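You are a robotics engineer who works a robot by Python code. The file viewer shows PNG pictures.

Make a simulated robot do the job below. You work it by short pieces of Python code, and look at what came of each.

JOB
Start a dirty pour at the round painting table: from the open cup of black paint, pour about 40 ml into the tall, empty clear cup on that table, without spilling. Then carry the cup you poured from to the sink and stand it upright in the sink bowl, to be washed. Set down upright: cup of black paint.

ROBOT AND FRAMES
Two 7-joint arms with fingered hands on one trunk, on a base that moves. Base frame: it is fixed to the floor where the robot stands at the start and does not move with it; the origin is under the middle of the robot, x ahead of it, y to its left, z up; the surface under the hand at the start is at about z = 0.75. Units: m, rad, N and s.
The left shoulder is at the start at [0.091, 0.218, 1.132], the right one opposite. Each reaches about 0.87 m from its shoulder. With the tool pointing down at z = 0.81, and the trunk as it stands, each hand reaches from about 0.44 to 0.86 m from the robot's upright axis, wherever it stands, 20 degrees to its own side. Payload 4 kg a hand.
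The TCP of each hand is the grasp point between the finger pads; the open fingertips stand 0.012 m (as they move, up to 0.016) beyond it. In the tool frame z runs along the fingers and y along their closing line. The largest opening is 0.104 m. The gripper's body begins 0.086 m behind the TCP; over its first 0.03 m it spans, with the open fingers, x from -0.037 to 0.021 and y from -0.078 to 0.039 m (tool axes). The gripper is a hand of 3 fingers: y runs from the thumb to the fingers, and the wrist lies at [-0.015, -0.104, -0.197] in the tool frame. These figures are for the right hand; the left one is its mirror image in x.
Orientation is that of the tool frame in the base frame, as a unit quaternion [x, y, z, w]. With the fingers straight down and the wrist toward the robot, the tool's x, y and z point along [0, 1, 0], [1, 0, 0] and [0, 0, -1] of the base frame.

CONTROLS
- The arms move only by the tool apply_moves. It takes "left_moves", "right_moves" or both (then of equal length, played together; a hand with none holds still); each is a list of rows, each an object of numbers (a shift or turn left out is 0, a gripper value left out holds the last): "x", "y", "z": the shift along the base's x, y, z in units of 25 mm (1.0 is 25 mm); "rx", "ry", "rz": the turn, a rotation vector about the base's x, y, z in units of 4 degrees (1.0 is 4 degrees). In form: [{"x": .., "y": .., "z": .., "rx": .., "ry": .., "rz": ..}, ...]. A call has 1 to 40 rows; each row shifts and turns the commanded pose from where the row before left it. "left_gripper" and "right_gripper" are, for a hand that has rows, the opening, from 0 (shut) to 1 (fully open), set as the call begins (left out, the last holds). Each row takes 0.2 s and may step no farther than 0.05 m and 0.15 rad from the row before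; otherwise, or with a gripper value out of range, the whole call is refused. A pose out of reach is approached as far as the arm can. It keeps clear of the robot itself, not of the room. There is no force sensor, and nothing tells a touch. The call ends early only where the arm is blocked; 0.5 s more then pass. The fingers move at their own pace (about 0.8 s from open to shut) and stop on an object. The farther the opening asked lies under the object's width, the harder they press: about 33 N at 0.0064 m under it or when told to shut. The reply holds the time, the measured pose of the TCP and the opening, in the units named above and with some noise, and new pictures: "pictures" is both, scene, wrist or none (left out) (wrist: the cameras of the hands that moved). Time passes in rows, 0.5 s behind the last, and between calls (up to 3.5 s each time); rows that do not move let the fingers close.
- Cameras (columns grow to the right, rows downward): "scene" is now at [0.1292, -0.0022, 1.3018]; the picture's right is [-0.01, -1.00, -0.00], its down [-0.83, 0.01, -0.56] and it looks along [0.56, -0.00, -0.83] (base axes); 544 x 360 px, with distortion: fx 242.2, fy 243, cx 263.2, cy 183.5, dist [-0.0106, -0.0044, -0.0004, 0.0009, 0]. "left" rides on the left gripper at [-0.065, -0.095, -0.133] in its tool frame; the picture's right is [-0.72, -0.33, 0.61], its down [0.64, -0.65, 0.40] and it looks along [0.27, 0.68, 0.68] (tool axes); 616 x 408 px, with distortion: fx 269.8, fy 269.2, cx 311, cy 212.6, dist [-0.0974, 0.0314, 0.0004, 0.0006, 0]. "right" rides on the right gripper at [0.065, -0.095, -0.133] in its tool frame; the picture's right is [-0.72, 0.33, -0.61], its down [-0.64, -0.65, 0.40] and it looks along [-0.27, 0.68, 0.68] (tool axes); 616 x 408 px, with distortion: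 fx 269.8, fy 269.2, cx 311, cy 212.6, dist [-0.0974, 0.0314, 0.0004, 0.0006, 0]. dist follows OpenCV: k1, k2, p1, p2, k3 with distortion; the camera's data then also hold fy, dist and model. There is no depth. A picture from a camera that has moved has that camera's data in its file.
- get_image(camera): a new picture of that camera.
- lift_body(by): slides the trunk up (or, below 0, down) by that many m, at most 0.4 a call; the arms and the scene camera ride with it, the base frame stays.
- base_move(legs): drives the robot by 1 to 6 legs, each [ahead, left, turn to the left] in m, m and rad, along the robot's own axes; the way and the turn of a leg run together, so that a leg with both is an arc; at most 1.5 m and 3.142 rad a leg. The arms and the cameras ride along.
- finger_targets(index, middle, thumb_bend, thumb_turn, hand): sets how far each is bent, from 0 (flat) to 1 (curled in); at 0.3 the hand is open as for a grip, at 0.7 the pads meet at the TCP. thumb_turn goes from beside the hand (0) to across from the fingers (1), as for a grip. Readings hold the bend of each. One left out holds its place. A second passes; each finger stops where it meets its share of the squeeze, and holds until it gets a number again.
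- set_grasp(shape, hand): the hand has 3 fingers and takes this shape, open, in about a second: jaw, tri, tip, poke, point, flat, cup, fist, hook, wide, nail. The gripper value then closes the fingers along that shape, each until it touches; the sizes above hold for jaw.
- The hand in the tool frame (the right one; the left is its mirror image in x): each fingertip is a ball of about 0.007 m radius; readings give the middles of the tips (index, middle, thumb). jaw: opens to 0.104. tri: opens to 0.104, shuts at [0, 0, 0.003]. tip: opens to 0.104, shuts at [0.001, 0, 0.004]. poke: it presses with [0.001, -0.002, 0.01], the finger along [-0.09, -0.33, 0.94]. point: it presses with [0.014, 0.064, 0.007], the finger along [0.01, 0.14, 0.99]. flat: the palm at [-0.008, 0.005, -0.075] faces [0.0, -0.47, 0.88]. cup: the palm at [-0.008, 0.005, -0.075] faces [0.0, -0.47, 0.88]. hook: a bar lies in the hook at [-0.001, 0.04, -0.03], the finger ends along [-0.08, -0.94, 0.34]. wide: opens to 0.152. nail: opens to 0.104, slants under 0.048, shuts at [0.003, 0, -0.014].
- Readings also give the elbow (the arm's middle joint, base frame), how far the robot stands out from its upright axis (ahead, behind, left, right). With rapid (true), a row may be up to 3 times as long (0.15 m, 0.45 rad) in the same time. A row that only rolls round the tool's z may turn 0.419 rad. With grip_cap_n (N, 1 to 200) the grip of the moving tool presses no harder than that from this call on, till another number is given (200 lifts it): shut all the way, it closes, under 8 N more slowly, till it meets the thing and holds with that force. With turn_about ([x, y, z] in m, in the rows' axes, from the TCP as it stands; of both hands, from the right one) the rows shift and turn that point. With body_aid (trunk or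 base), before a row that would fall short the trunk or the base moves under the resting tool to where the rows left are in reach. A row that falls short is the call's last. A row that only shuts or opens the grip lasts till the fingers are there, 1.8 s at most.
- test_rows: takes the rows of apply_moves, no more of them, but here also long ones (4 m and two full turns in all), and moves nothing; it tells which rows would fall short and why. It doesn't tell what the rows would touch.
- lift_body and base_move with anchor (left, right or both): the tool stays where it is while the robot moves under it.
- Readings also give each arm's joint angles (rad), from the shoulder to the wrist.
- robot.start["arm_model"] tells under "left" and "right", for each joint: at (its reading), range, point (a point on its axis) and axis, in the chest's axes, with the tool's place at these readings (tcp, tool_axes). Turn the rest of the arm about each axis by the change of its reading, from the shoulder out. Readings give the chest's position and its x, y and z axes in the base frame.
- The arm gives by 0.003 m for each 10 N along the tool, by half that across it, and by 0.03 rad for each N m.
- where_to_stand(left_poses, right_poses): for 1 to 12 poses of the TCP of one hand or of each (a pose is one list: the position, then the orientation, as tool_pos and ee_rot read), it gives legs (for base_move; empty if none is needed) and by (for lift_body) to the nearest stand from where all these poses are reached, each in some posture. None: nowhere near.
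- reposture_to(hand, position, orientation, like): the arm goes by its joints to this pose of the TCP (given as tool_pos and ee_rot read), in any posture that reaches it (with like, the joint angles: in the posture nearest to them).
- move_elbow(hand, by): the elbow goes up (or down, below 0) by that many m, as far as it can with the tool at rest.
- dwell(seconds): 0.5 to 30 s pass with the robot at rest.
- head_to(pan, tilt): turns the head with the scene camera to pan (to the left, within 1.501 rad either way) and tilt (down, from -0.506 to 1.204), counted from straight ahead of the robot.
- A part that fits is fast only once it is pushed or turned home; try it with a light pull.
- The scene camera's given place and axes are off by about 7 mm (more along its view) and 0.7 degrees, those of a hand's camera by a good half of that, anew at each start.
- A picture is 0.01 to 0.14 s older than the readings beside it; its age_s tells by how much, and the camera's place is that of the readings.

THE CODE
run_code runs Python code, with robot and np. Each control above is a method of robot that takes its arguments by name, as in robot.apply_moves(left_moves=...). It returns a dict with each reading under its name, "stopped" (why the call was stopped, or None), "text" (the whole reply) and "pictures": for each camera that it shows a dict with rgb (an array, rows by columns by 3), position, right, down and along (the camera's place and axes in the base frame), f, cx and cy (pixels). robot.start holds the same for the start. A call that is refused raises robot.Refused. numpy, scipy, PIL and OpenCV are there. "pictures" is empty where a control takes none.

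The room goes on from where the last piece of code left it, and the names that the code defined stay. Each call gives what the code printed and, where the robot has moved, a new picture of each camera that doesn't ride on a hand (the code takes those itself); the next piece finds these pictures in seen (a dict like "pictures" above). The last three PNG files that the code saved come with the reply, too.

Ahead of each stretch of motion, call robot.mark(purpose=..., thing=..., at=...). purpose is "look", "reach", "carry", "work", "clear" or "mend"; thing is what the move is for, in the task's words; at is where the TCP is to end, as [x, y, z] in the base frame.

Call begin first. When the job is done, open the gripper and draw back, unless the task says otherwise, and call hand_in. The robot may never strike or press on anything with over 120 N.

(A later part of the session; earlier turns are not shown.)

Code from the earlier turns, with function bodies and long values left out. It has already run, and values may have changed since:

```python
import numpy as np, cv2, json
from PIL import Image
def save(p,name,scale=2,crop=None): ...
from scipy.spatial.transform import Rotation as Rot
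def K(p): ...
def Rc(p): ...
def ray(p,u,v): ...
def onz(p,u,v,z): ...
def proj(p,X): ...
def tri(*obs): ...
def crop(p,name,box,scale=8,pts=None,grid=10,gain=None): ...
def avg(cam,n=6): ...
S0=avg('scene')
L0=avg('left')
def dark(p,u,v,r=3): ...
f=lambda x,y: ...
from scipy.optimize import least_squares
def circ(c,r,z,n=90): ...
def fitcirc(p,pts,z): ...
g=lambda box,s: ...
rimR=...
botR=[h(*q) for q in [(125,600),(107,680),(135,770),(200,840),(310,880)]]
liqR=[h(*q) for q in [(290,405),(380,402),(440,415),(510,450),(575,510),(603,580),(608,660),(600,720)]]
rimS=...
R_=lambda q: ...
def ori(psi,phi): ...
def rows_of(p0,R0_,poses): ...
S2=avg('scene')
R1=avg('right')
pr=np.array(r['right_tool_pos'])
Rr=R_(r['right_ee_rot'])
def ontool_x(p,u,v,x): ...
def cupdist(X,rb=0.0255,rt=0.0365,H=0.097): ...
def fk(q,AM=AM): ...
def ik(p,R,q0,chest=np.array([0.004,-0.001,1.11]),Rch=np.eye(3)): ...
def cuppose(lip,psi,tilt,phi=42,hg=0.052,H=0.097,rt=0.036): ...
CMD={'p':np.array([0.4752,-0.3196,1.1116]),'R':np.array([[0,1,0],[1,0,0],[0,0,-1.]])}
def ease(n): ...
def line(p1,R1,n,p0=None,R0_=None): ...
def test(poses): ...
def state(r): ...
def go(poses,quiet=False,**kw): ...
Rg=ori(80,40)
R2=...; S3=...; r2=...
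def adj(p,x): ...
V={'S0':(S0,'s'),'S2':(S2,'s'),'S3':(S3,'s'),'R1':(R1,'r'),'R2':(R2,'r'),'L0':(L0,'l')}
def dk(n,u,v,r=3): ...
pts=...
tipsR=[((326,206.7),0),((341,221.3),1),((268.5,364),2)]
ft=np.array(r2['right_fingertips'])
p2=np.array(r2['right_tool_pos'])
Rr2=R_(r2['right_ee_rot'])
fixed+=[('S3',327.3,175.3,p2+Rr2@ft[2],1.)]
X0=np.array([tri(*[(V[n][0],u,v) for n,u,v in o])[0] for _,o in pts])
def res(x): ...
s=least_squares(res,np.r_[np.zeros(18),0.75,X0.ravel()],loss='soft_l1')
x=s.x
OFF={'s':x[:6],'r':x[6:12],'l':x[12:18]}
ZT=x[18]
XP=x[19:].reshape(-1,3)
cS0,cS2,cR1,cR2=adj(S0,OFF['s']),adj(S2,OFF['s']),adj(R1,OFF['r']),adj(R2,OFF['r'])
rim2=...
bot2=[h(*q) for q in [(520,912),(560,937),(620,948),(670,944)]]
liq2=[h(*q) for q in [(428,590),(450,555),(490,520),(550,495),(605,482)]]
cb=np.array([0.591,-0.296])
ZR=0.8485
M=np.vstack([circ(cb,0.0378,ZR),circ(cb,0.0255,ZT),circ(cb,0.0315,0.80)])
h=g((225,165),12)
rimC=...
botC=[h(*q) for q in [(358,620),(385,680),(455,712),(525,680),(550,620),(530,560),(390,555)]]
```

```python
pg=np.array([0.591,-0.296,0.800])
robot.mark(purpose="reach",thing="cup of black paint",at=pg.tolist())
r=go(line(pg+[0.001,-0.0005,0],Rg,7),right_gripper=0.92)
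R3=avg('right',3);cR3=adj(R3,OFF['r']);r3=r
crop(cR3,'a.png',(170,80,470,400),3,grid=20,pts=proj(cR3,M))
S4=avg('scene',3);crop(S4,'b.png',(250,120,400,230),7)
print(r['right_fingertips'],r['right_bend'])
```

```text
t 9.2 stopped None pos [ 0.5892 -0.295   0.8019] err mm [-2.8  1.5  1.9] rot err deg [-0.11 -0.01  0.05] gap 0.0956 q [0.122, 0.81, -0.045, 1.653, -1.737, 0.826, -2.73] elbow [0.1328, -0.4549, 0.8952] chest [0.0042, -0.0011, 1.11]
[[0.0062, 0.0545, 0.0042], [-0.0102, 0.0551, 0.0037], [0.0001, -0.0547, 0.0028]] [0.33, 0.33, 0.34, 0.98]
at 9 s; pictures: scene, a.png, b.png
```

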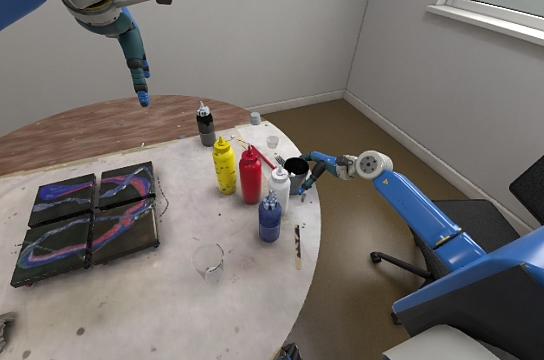

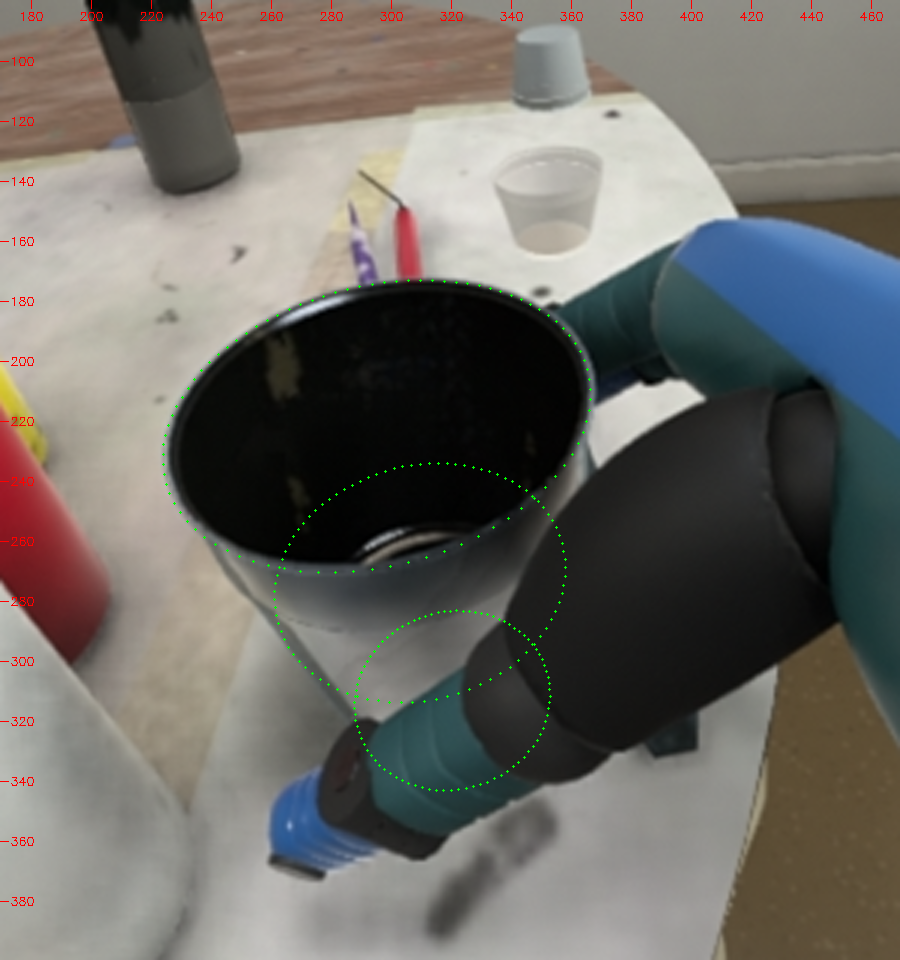

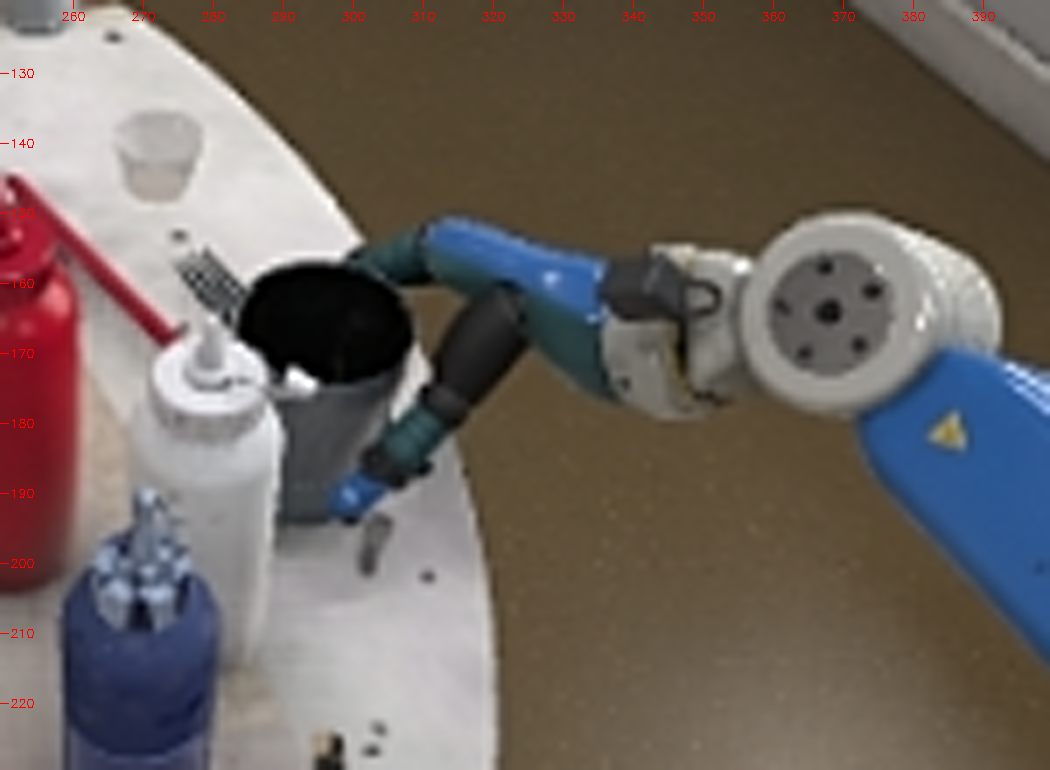

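```python
r=go([(CMD['p'],CMD['R'])],right_gripper=0.0,grip_cap_n=12)
print(r['text'])
R4=avg('right',3);cR4=adj(R4,OFF['r']);r4=r
crop(cR4,'a.png',(170,80,470,400),3,grid=20,pts=proj(cR4,M))
S4=avg('scene',3);crop(S4,'b.png',(250,120,400,230),7)
```

```text
t 11.7 stopped None pos [ 0.5893 -0.295   0.802 ] err mm [-2.7  1.5  2. ] rot err deg [-0.04 -0.02 -0.13] gap 0.0652 q [0.122, 0.81, -0.045, 1.653, -1.737, 0.826, -2.73] elbow [0.1328, -0.4549, 0.8952] chest [0.0041, -0.0011, 1.11]
t: 11.7
left_tool_pos: [0.6112, 0.0295, 1.1253]
left_ee_rot: [0.707, 0.707, -0.001, -0.001]
left_finger_gap: 0.1035
left_shape: jaw
left_bend: [0.3, 0.3, 0.3, 0.97]
left_fingertips: [[-0.0065, 0.0582, 0.0026], [0.0109, 0.059, 0.0037], [0.0002, -0.0585, 0.0019]]
left_joint angles: [1.679, 0.778, -1.004, 1.609, 1.215, -1.649, 1.129]
left_elbow: [0.3822, 0.3248, 1.2129]
right_tool_pos: [0.5893, -0.295, 0.802]
right_ee_rot: [0.695, 0.582, 0.324, -0.271]
right_finger_gap: 0.0652
right_shape: jaw
right_bend: [0.38, 0.49, 0.49, 1.0]
right_fingertips: [[0.0067, 0.0441, 0.0066], [-0.0109, 0.0337, 0.0039], [0.0004, -0.0344, 0.0038]]
right_joint angles: [0.122, 0.81, -0.045, 1.653, -1.737, 0.826, -2.73]
right_elbow: [0.1328, -0.4549, 0.8952]
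right joints allow a turn about the tool's z of: [2.967, 0.0]
trunk travel left (down, up): [-0.525, 0.415]
robot x, y, heading: [0.0016, -0.001, -0.002]
stands out: [0.687, 0.306, 0.393, 0.526]
chest position: [0.0041, -0.0011, 1.11]
chest axes: [[1.0, 0.0, -0.0025], [0.0, 1.0, 0.0012], [0.0025, -0.0012, 1.0]]
head pan, tilt: [-0.349, 0.799]
at 12 s; pictures: scene, a.png, b.png
```

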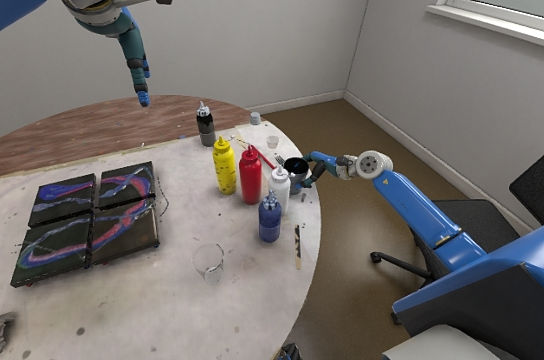

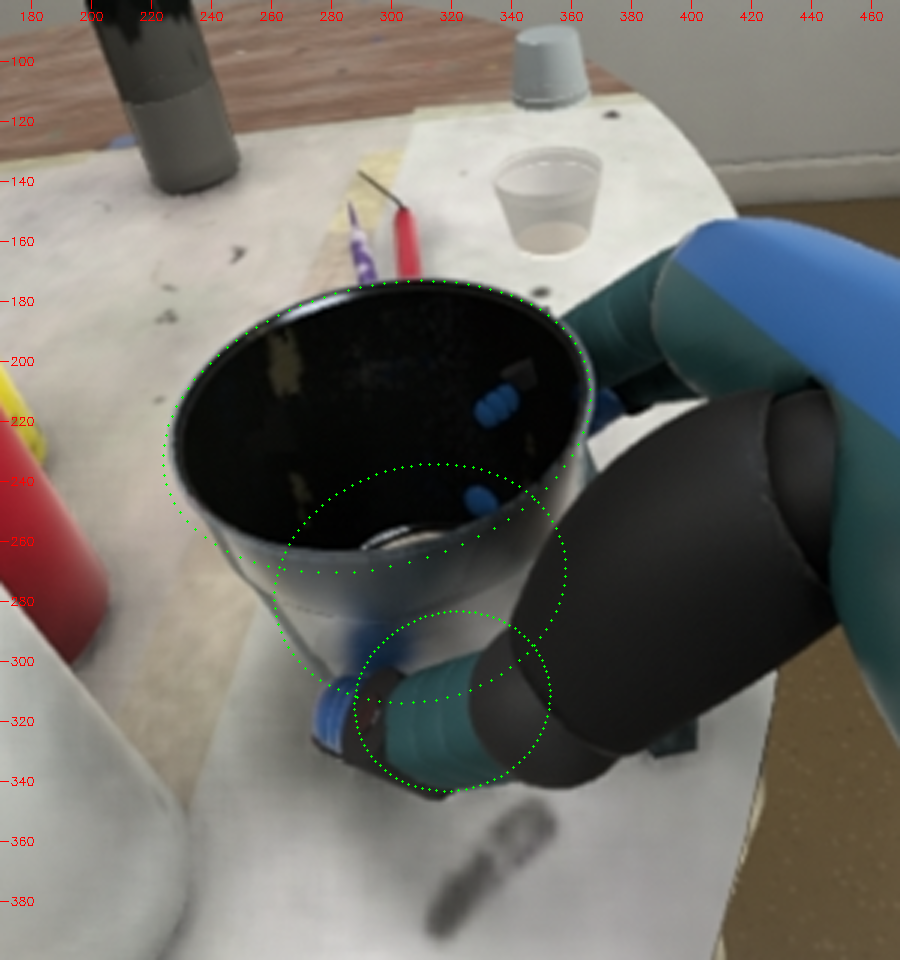

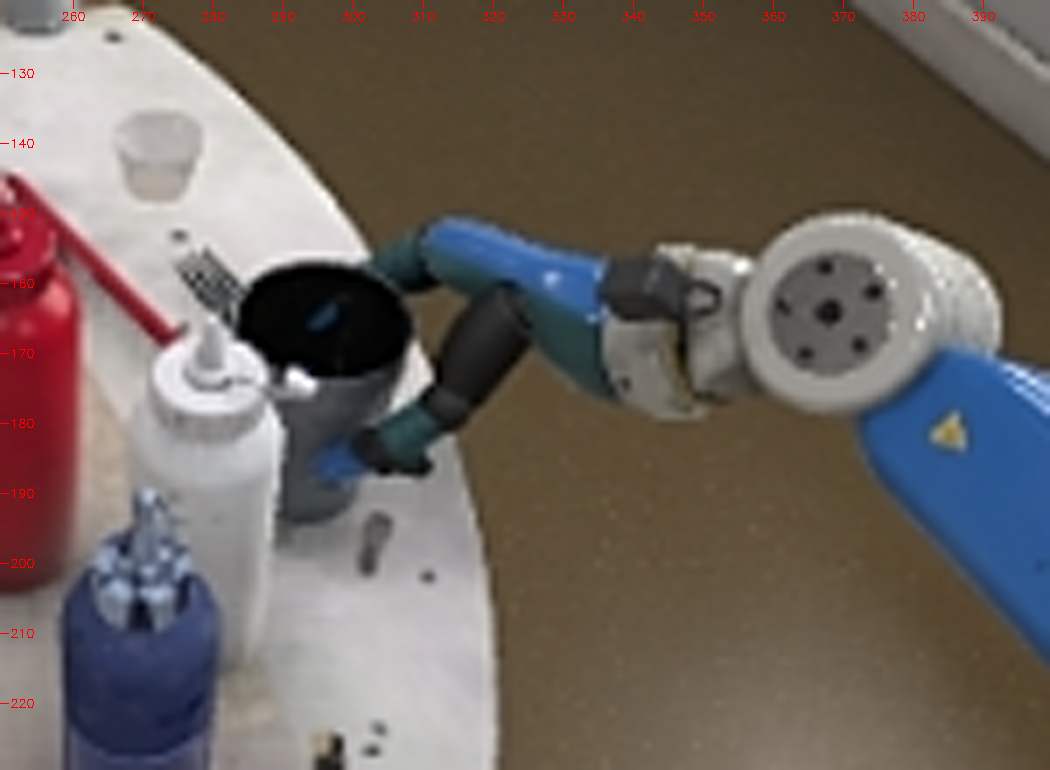

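```python
R4=avg('right',6);cR4=adj(R4,OFF['r'])
a=crop(cR3,None,(215,160,385,290),6,gain=0.55);b=crop(cR4,None,(215,160,385,290),6,gain=0.55)
Image.fromarray(np.vstack([a,b])).save('a.png')
def warp_plane(p,c,z,half=0.05,res=0.0002):
    n=int(2*half/res);yy,xx=np.mgrid[0:n,0:n]
    X=np.c_[(c[0]+half-yy*res).ravel(),(c[1]+half-xx*res).ravel(),np.full(n*n,z)]
    uv=proj(p,X).reshape(n,n,2).astype(np.float32)
    return cv2.remap(p['rgb'],uv[...,0],uv[...,1],cv2.INTER_CUBIC)
ims=[]
for c in (cR3,cR4):
    w=(255*(warp_plane(c,cb,ZR)/255.)**0.55).astype(np.uint8);cv2.circle(w,(250,250),int(0.0378/0.0002),(0,255,0),1);ims.append(w)
Image.fromarray(np.hstack(ims)).save('b.png')
```

```text
at 12 s; pictures: a.png, b.png
```

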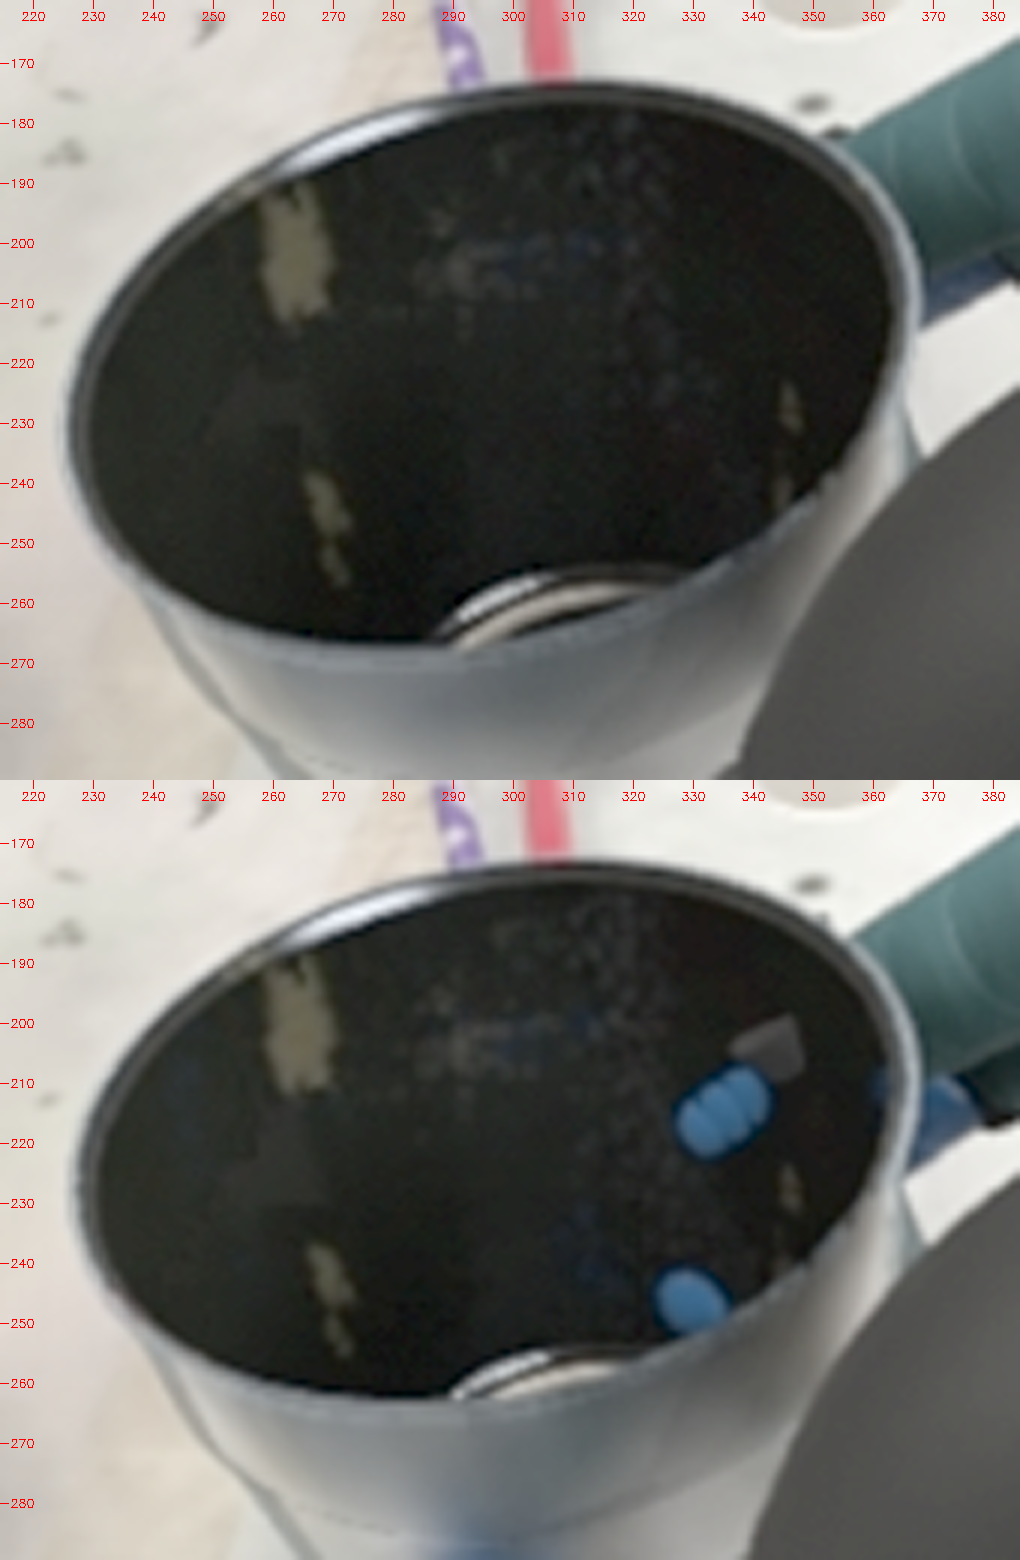

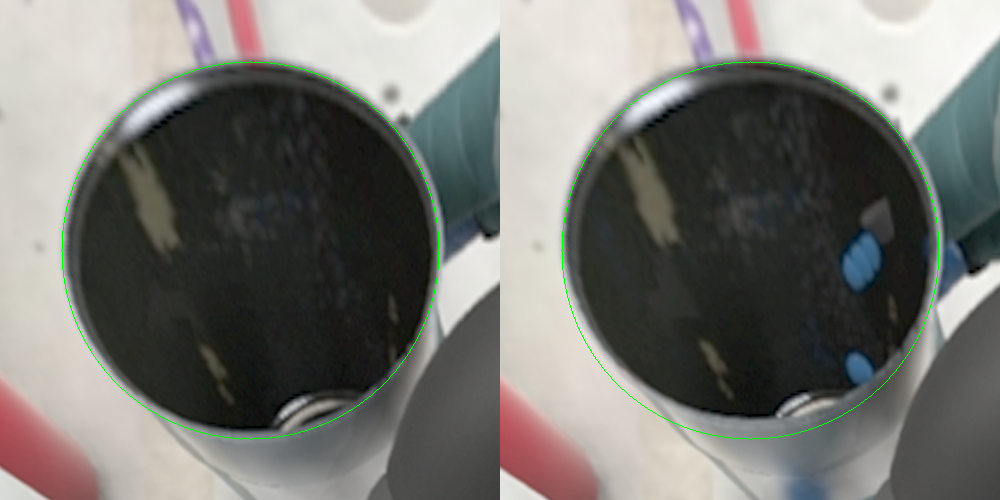

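```python
p4=np.array(r4['right_tool_pos']);R4m=R_(r4['right_ee_rot'])
# cup in the tool frame
cup_base_t=Rg.T@(np.array([cb[0]+0.001,cb[1],ZT])-p4); cup_ax_t=Rg.T@np.array([0,0,1.]); HC=ZR-ZT
print(cup_base_t,cup_ax_t,HC)
p0=CMD['p'].copy();p1=np.array([0.588,-0.338,0.90])
poses=[(p0+(p1-p0)*np.array([s**2,s**2,s]),Rg) for s in ease(8)]
robot.mark(purpose="carry",thing="cup of black paint",at=p1.tolist())
r=go(poses)
print(r['right_fingertips'])
R5=avg('right',4);cR5=adj(R5,OFF['r'])
a=crop(cR4,None,(190,150,420,370),3,grid=20);b=crop(cR5,None,(190,150,420,370),3,grid=20)
Image.fromarray(np.hstack([a,b])).save('a.png')
def vol_ret(theta,r0=0.0245,r1=0.0355,H=0.0985,n=400):
    t=np.radians(theta);z=(np.arange(n)+.5)/n*H;rr=r0+(r1-r0)*z/H
    # plane through the lip: depth from low side
    xl=r1-(H-z)/np.tan(t)
    c=np.clip(xl/rr,-1,1);A=rr**2*(np.arccos(c)-c*np.sqrt(1-c*c));return A.sum()*H/n*1e6
print([(t,round(vol_ret(t),1)) for t in range(60,96,2)])
for back in (0.22,0.28):
  for psi in (90,100,110):
    b=np.array([back,0,0])
    seq=[((0.60,-0.18,0.95),ori(psi,45))]+[cuppose(np.array([0.401,-0.005,z])+b,psi,t,40,0.055,0.1017,0.037) for z,t in [(0.89,45),(0.865,70),(0.86,80),(0.86,88),(0.86,95)]]
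    print(back,psi,test(seq).split('\n')[0])
    q=np.array(r['right_joint angles'])
    for p,R in seq:
        q,e=ik(p,R,q)
    print('   ',q.round(2),round(e,3),(fk(q)[2][3]+[0.004,0,1.11]-b).round(2))
```

```text
[-0.04264301  0.00283263  0.0351082 ] [ 0.76604444  0.         -0.64278761] 0.10173355844667331
t 14.2 stopped None pos [ 0.5875 -0.3379  0.9003] err mm [-0.5  0.1  0.3] rot err deg [-0.04 -0.02 -0.13] gap 0.0644 q [0.157, 0.963, 0.093, 1.716, -1.63, 0.972, -2.63] elbow [0.142, -0.4863, 0.9399] chest [0.0043, -0.0014, 1.1101]
[[0.0046, 0.0441, 0.0071], [-0.0109, 0.0337, 0.0039], [0.0004, -0.0344, 0.0038]]
[(60, np.float64(95.3)), (62, np.float64(84.3)), (64, np.float64(73.4)), (66, np.float64(62.9)), (68, np.float64(52.8)), (70, np.float64(43.2)), (72, np.float64(34.3)), (74, np.float64(26.0)), (76, np.float64(18.4)), (78, np.float64(11.7)), (80, np.float64(6.1)), (82, np.float64(1.8)), (84, np.float64(0.0)), (86, np.float64(0.0)), (88, np.float64(0.0)), (90, np.float64(0.0)), (92, np.float64(0.0)), (94, np.float64(0.0))]
0.22 90 every row is in reach
    [ 1.28  0.31 -1.16  1.41 -2.78  1.99 -2.36] 0.0 [ 0.18 -0.22  1.04]
0.22 100 every row is in reach
    [ 1.25  0.37 -1.15  1.52 -2.82  1.89 -2.46] 0.0 [ 0.18 -0.24  1.04]
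0.22 110 every row is in reach
    [ 1.2   0.43 -1.12  1.62 -2.85  1.77 -2.58] 0.0 [ 0.17 -0.26  1.03]
0.28 90 every row is in reach
    [ 1.34  0.23 -1.14  1.11 -2.8   1.8  -2.45] 0.0 [ 0.12 -0.19  1.06]
0.28 100 every row is in reach
    [ 1.3   0.31 -1.14  1.25 -2.82  1.71 -2.54] 0.0 [ 0.12 -0.22  1.05]
0.28 110 every row is in reach
    [ 1.25  0.37 -1.1   1.36 -2.85  1.6  -2.66] 0.0 [ 0.12 -0.24  1.04]
at 15 s; pictures: scene, a.png
```

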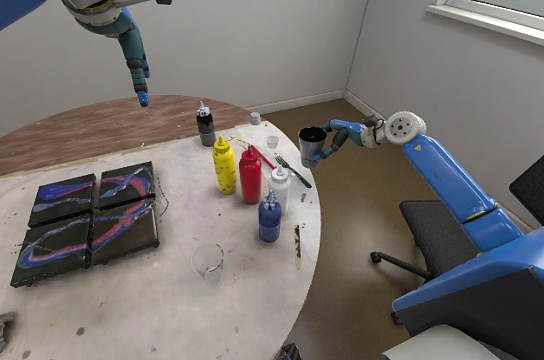

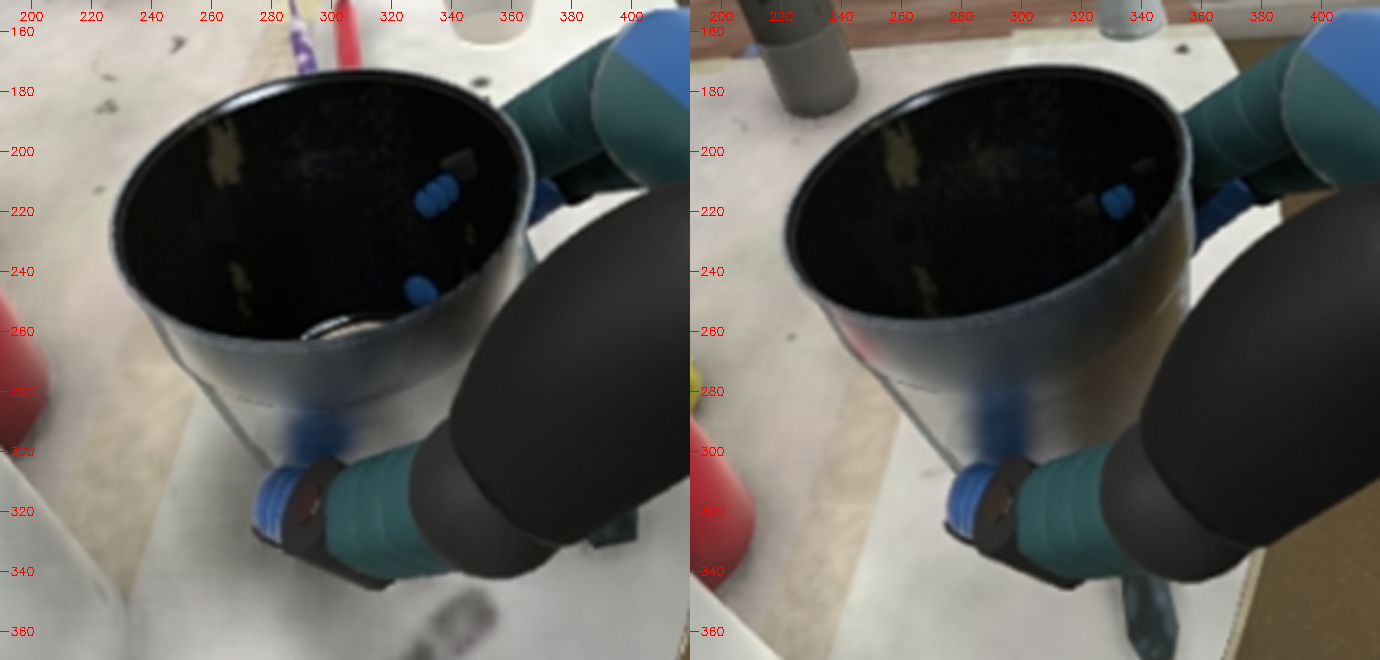

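```python
R5b=avg('right',6);S5=avg('scene',6);cS5=adj(S5,OFF['s']);cR5=adj(R5b,OFF['r']);r5=r
p5=np.array(r['right_tool_pos']);R5m=CMD['R']
def cupmodel(base,ax,n=72,rb=0.0255,rt=0.0372,H=HC):
    ax=ax/np.linalg.norm(ax);e1=np.cross(ax,[0.3,1,0.1]);e1/=np.linalg.norm(e1);e2=np.cross(ax,e1)
    a=np.linspace(0,2*np.pi,n,endpoint=False);C=np.outer(np.cos(a),e1)+np.outer(np.sin(a),e2)
    return base+rb*C, base+ax*H+rt*C
B,T=cupmodel(p5+R5m@cup_base_t,R5m@cup_ax_t)
crop(cR5,'a.png',(205,155,385,325),6,gain=0.6,pts=proj(cR5,np.vstack([B,T])))
crop(cS5,'b.png',(285,110,355,180),14,gain=0.7,pts=proj(cS5,np.vstack([B,T])))
```

```text
at 15 s; pictures: a.png, b.png
```

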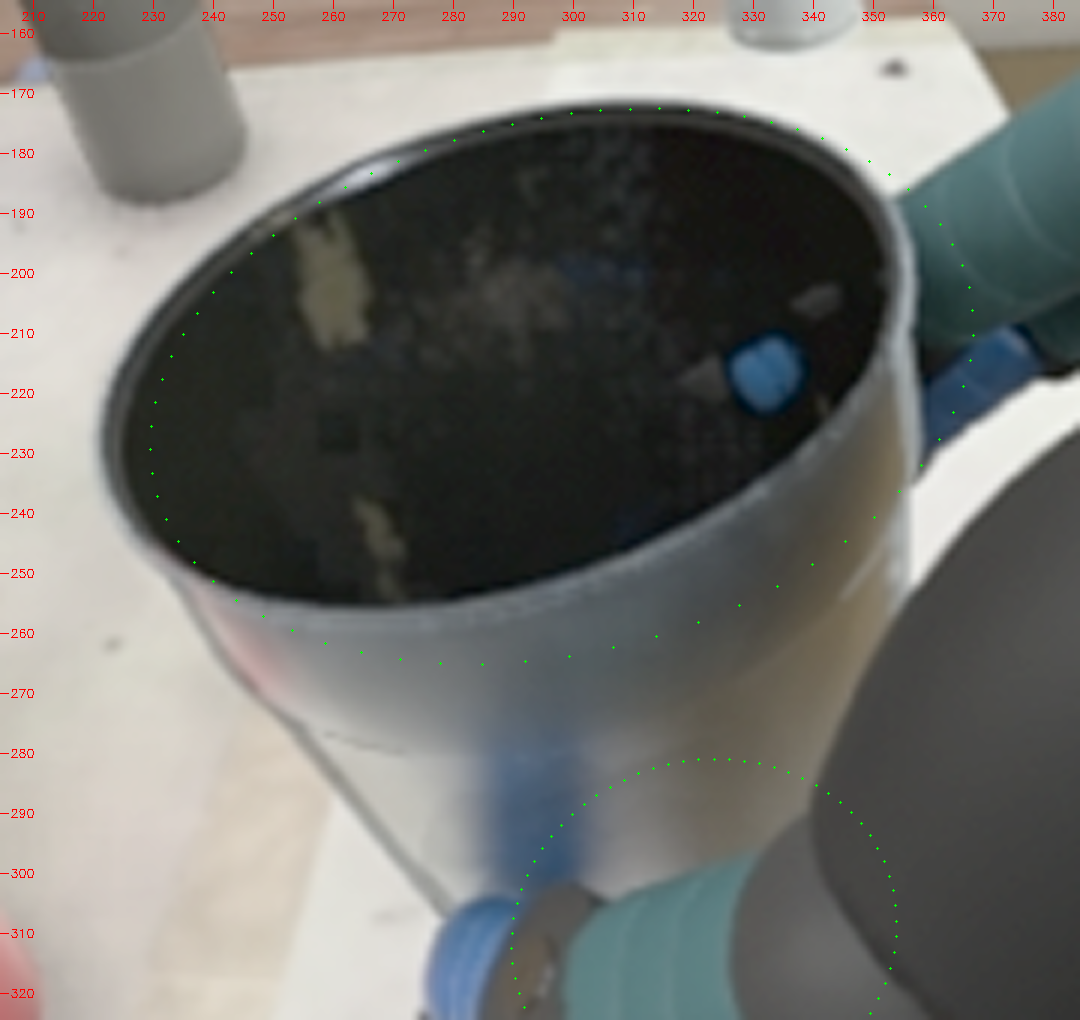

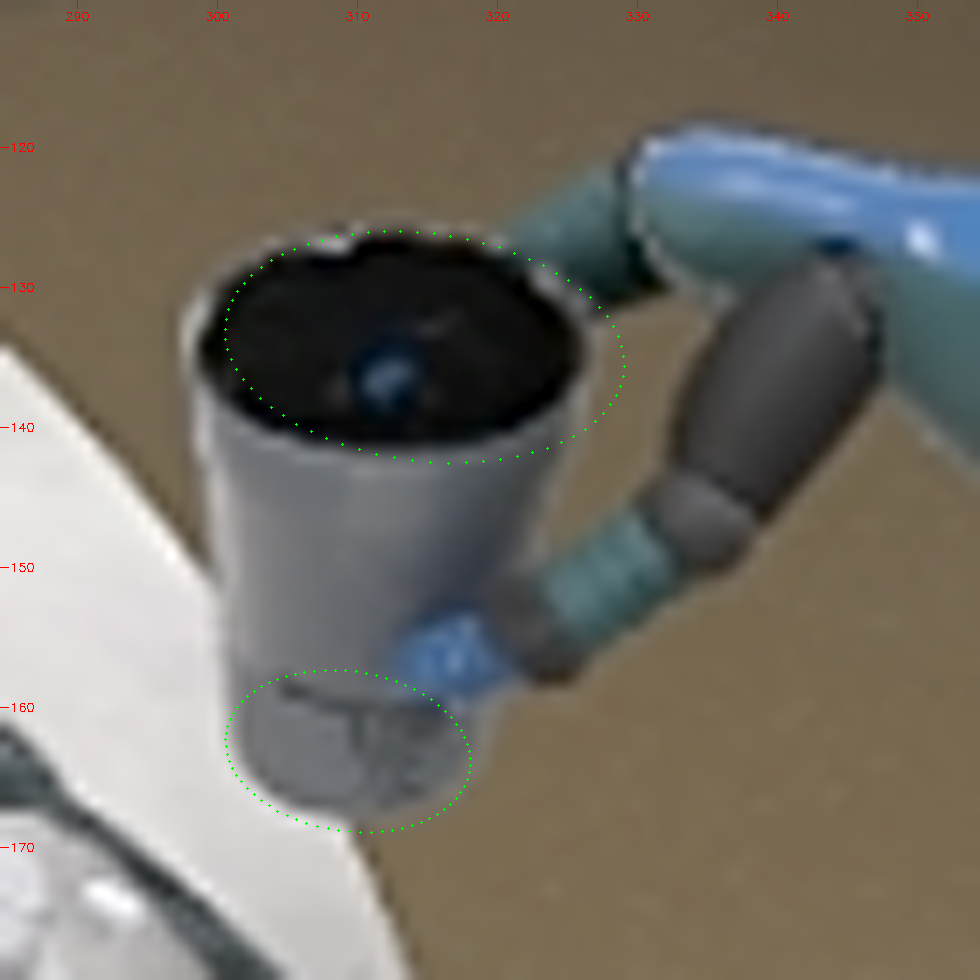

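```python
from scipy.spatial import ConvexHull
def cup_t(x,n=120,H=HC):
    # x: base(3), two tilt angles, squeeze
    Rk=Rot.from_rotvec(x[3]*np.array([0,1,0.])+x[4]*np.cross(cup_ax_t,[0,1,0])).as_matrix()
    ax=Rk@cup_ax_t;ey=Rk@np.array([0,1,0.]);ef=np.cross(ax,ey)
    a=np.linspace(0,2*np.pi,n,endpoint=False)
    B=x[:3]+0.0252*(np.outer(np.cos(a),ef)+np.outer(np.sin(a),ey))
    T=x[:3]+ax*H+0.0375*np.outer(np.cos(a),ef)+(0.0375-x[5])*np.outer(np.sin(a),ey)
    return B,T,ax
def pdist(P,poly):
    A=poly;Bq=np.roll(poly,-1,0);d=Bq-A;out=[]
    for q in P:
        t=np.clip(((q-A)*d).sum(1)/(d*d).sum(1),0,1);v=q-(A+t[:,None]*d);k=np.argmin((v*v).sum(1))
        out.append(np.linalg.norm(v[k])*np.sign(d[k,0]*v[k,1]-d[k,1]*v[k,0]))
    return np.array(out)
def hull(P): return P[ConvexHull(P).vertices]
def fitcup(obs,x0):
    def f(x):
        B,T,ax=cup_t(x);e=[]
        for cam,pt,Rt,kind,P,sg in obs:
            b=proj(cam,pt+B@Rt.T);t=proj(cam,pt+T@Rt.T)
            e+=list(pdist(np.array(P),t if kind=='rim' else hull(np.vstack([b,t])))/sg)
        return np.r_[e,(x[5]-0.0015)/0.001,(x[:3]-x0[:3])/0.02]
    s=least_squares(f,x0,x_scale=[.001]*3+[.01,.01,.001],loss='soft_l1');return s.x,s.fun
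h=g((205,155),6)
rim5=[h(*q) for q in [(620,99),(740,108),(840,148),(900,215),(916,290),(880,395),(800,475),(680,550),(540,605),(400,628),(270,622),(160,565),(108,490),(98,430),(125,340),(200,255),(320,175),(470,118)]]
side5=[h(*q) for q in [(225,660),(300,750),(380,845),(435,905),(918,420),(910,560)]]
h=g((285,110),14)
rimS5=[h(*q) for q in [(183,330),(215,270),(290,235),(390,226),(480,240),(555,285),(592,350),(560,420),(470,452),(370,452),(270,425),(205,385)]]
sideS5=[h(*q) for q in [(200,470),(218,600),(232,720),(255,780),(310,813),(370,820),(435,800),(472,760),(548,510),(570,440)]]
x0=np.r_[cup_base_t,0,0,0.0015]
xc,e=fitcup([(cR5,p5,R5m,'rim',rim5,1.),(cR5,p5,R5m,'side',side5,1.5),(cS5,p5,R5m,'rim',rimS5,.7),(cS5,p5,R5m,'side',sideS5,.7)],x0)
print(xc.round(4),np.degrees(xc[3:5]),e.round(1));B,T,axc=cup_t(xc);print('axis world',R5m@axc,'axis tool',axc)
MM=p5+np.vstack([B,T])@R5m.T
crop(cR5,'a.png',(205,155,385,325),5,gain=0.6,pts=proj(cR5,MM))
crop(cS5,'b.png',(285,110,355,180),10,gain=0.7,pts=proj(cS5,MM))
```

```text
[-0.0412  0.002   0.0337 -0.0543  0.0095  0.0004] [-3.10997266  0.54246955] [ 0.7  0.2 -0.2 -0.3 -0.7 -1.   0.1  0.7  0.3 -0.1 -1.  -0.   0.2 -0.3
 -0.8 -0.2  0.2  0.3 -0.6 -0.5 -0.2  0.3 -1.1 -0.7 -1.4 -1.1 -0.5  0.1
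  0.2  1.   1.  -0.2  0.1  0.3  0.1 -0.9 -0.7  0.   0.5  0.8  0.7  0.7
  0.8  0.2  0.5  0.6 -1.1  0.1 -0.  -0.1]
axis world [0.01874005 0.05178435 0.99848244] axis tool [ 0.79975431  0.00946309 -0.60025285]
at 15 s; pictures: a.png, b.png
```

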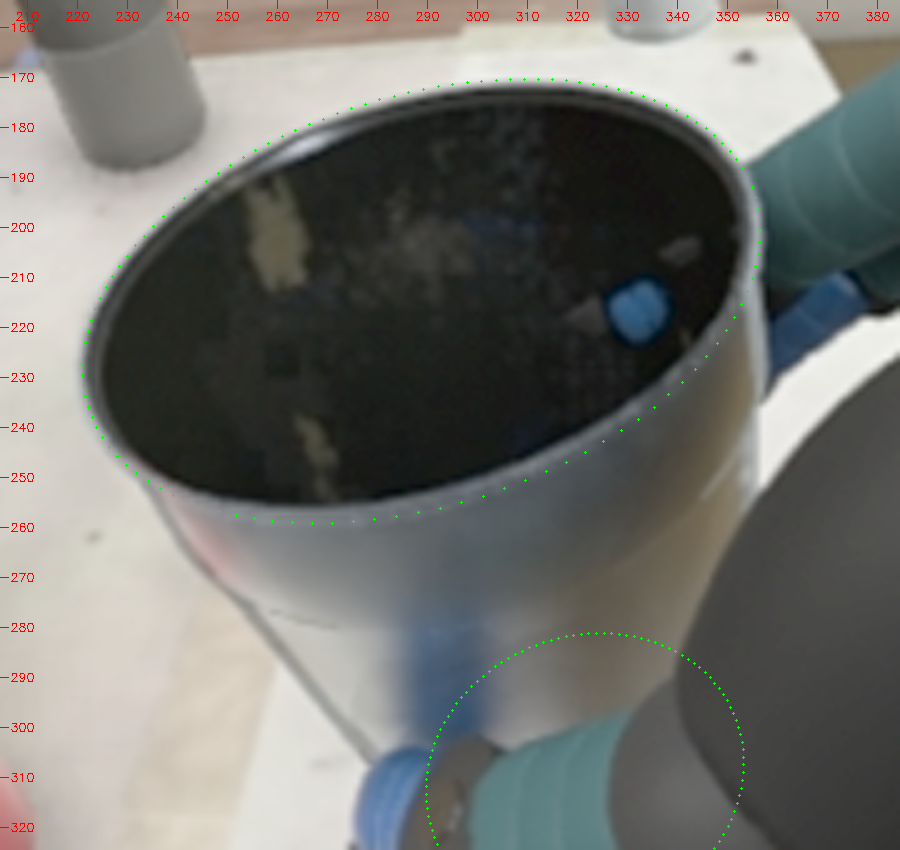

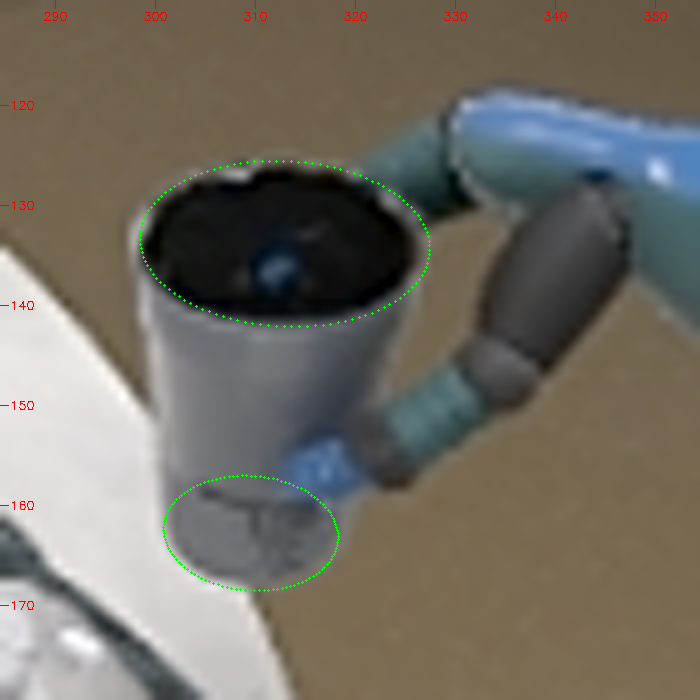

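```python
robot.mark(purpose="carry",thing="cup of black paint",at=[0.338,-0.338,0.90])
r=robot.base_move(legs=[[-0.25,0,0]])
print(r['text'])
R6=avg('right',4);S6=avg('scene',6);cS6=adj(S6,OFF['s']);cR6=adj(R6,OFF['r']);r6=r
p6=np.array(r['right_tool_pos']);R6m=R_(r['right_ee_rot'])
MM=p6+np.vstack([B,T])@R6m.T
cc=np.array([0.401,0.001]);ZC=0.843
MC=np.vstack([circ(cc,0.032,ZC,40),circ(cc,0.0215,ZT,30)])
crop(cR6,'a.png',(0,0,616,408),2,grid=0,pts=proj(cR6,np.vstack([MM,XP])))
crop(cS6,'b.png',(120,60,400,260),4,grid=20,pts=proj(cS6,np.vstack([MC,XP])))
```

```text
t: 17.3
left_tool_pos: [0.3654, 0.0286, 1.1251]
left_ee_rot: [0.708, 0.707, -0.001, -0.002]
left_finger_gap: 0.1035
left_shape: jaw
left_bend: [0.3, 0.3, 0.3, 0.97]
left_fingertips: [[-0.0065, 0.0582, 0.0026], [0.0109, 0.059, 0.0037], [0.0002, -0.0585, 0.0019]]
left_joint angles: [1.679, 0.778, -1.004, 1.609, 1.215, -1.649, 1.129]
left_elbow: [0.135, 0.3224, 1.2153]
right_tool_pos: [0.3381, -0.3374, 0.8996]
right_ee_rot: [0.696, 0.581, 0.324, -0.271]
right_finger_gap: 0.0644
right_shape: jaw
right_bend: [0.38, 0.49, 0.5, 1.0]
right_fingertips: [[0.0046, 0.0441, 0.0071], [-0.0109, 0.0337, 0.0039], [-0.001, -0.0337, 0.0031]]
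right_joint angles: [0.155, 0.963, 0.091, 1.716, -1.63, 0.972, -2.63]
right_elbow: [-0.1037, -0.4866, 0.9369]
trunk travel left (down, up): [-0.525, 0.415]
robot x, y, heading: [-0.2461, 0.0022, -0.002]
stands out: [0.688, 0.331, 0.393, 0.561]
chest position: [-0.2432, -0.0021, 1.1093]
chest axes: [[1.0, -0.0017, -0.0032], [0.0017, 1.0, 0.0015], [0.0032, -0.0015, 1.0]]
head pan, tilt: [-0.349, 0.799]
at 18 s; pictures: scene, a.png, b.png
```

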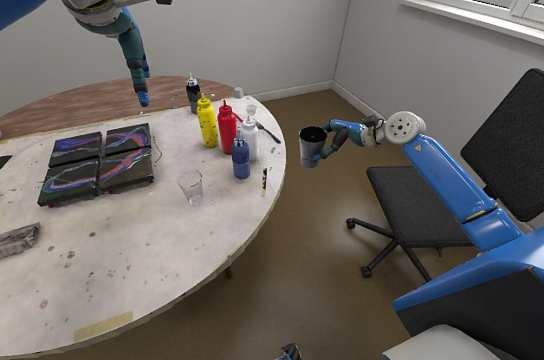

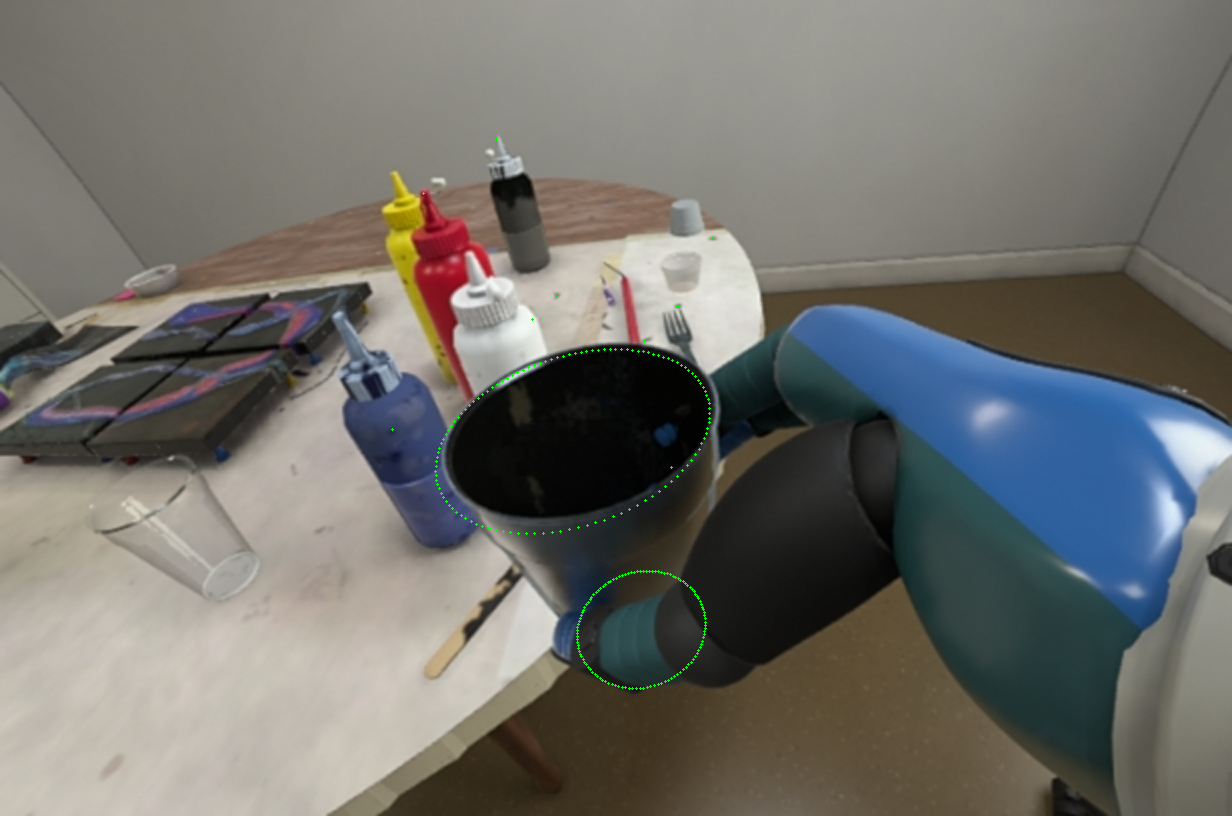

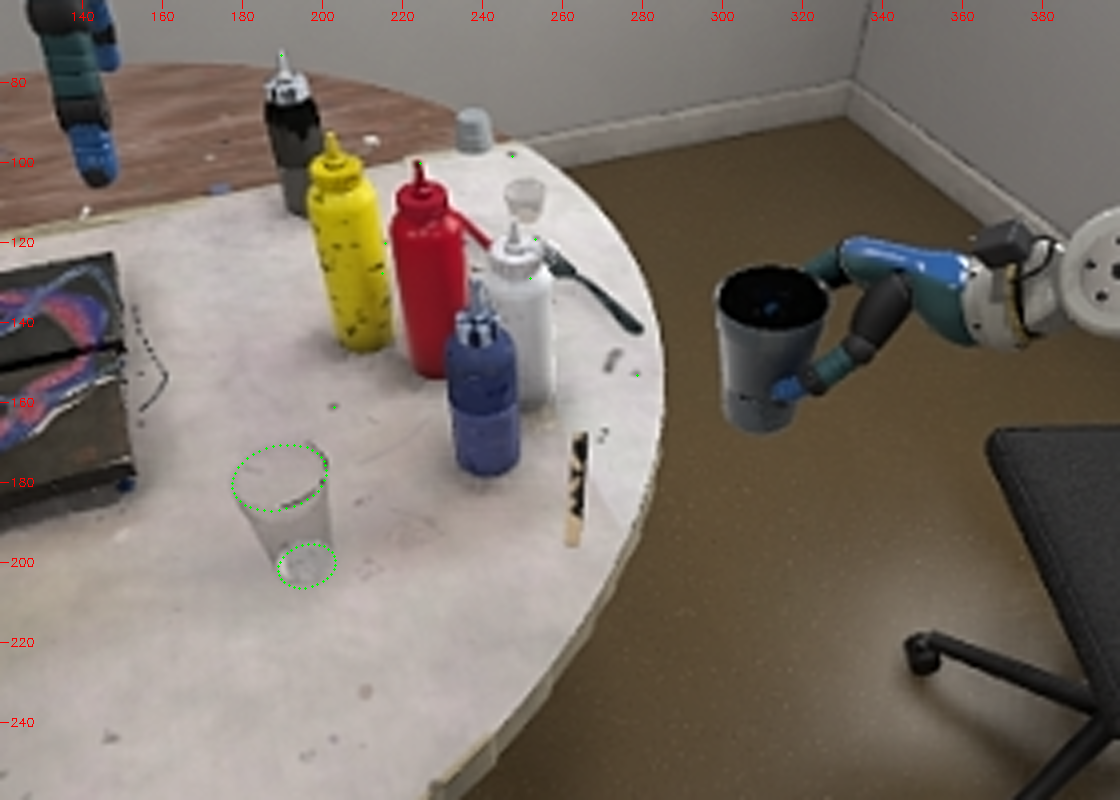

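```python
# mount from earlier still readings
Rm=[];pm=[]
for P_,rr in ((R2,r2),(R3,r3),(R4,r4),(R5b,r5),(R1,{'right_tool_pos':pr,'right_ee_rot':Rot.from_matrix(Rr).as_quat()})):
    Rt=R_(rr['right_ee_rot']);Rm.append(Rt.T@Rc(P_));pm.append(Rt.T@(P_['position']-np.array(rr['right_tool_pos'])))
print(np.round(pm,4));pm=np.mean(pm,0);Rm=Rot.from_matrix(np.array(Rm)).mean().as_matrix()
def toolof(P_):
    Rt=Rot.from_matrix(Rc(P_)@Rm.T).as_matrix();return np.array(P_['position'])-Rt@pm,Rt
print(toolof(R5b)[0],p5,toolof(R6)[0],p6)
for i in range(3):
    q=robot.get_image(camera='right');print({k:q[k] for k in q if k in('t','right_tool_pos','right_ee_rot','robot x, y, heading')},toolof(q['pictures']['right'])[0].round(4))
print(q['text'])
R6=avg('right',8);cR6=adj(R6,OFF['r'])
pt,Rt=toolof(R6)
crop(cR6,'a.png',(205,155,385,325),5,gain=0.6,pts=proj(cR6,pt+np.vstack([B,T])@Rt.T))
crop(cR6,'b.png',(35,215,145,310),10,gain=1.6,pts=proj(cR6,MC))
```

```text
[[ 0.0634 -0.0936 -0.1331]
 [ 0.0621 -0.0937 -0.1331]
 [ 0.062  -0.0936 -0.1331]
 [ 0.0635 -0.0962 -0.1338]
 [ 0.0639 -0.0944 -0.1321]]
[ 0.58557095 -0.33790397  0.9011219 ] [ 0.5875 -0.3379  0.9003] [ 0.33962472 -0.33825121  0.90113581] [ 0.3381 -0.3374  0.8996]
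{} [ 0.3396 -0.3383  0.9011]
{} [ 0.3396 -0.3383  0.9011]
{} [ 0.3396 -0.3383  0.9011]
taken
at 18 s; pictures: a.png, b.png
```

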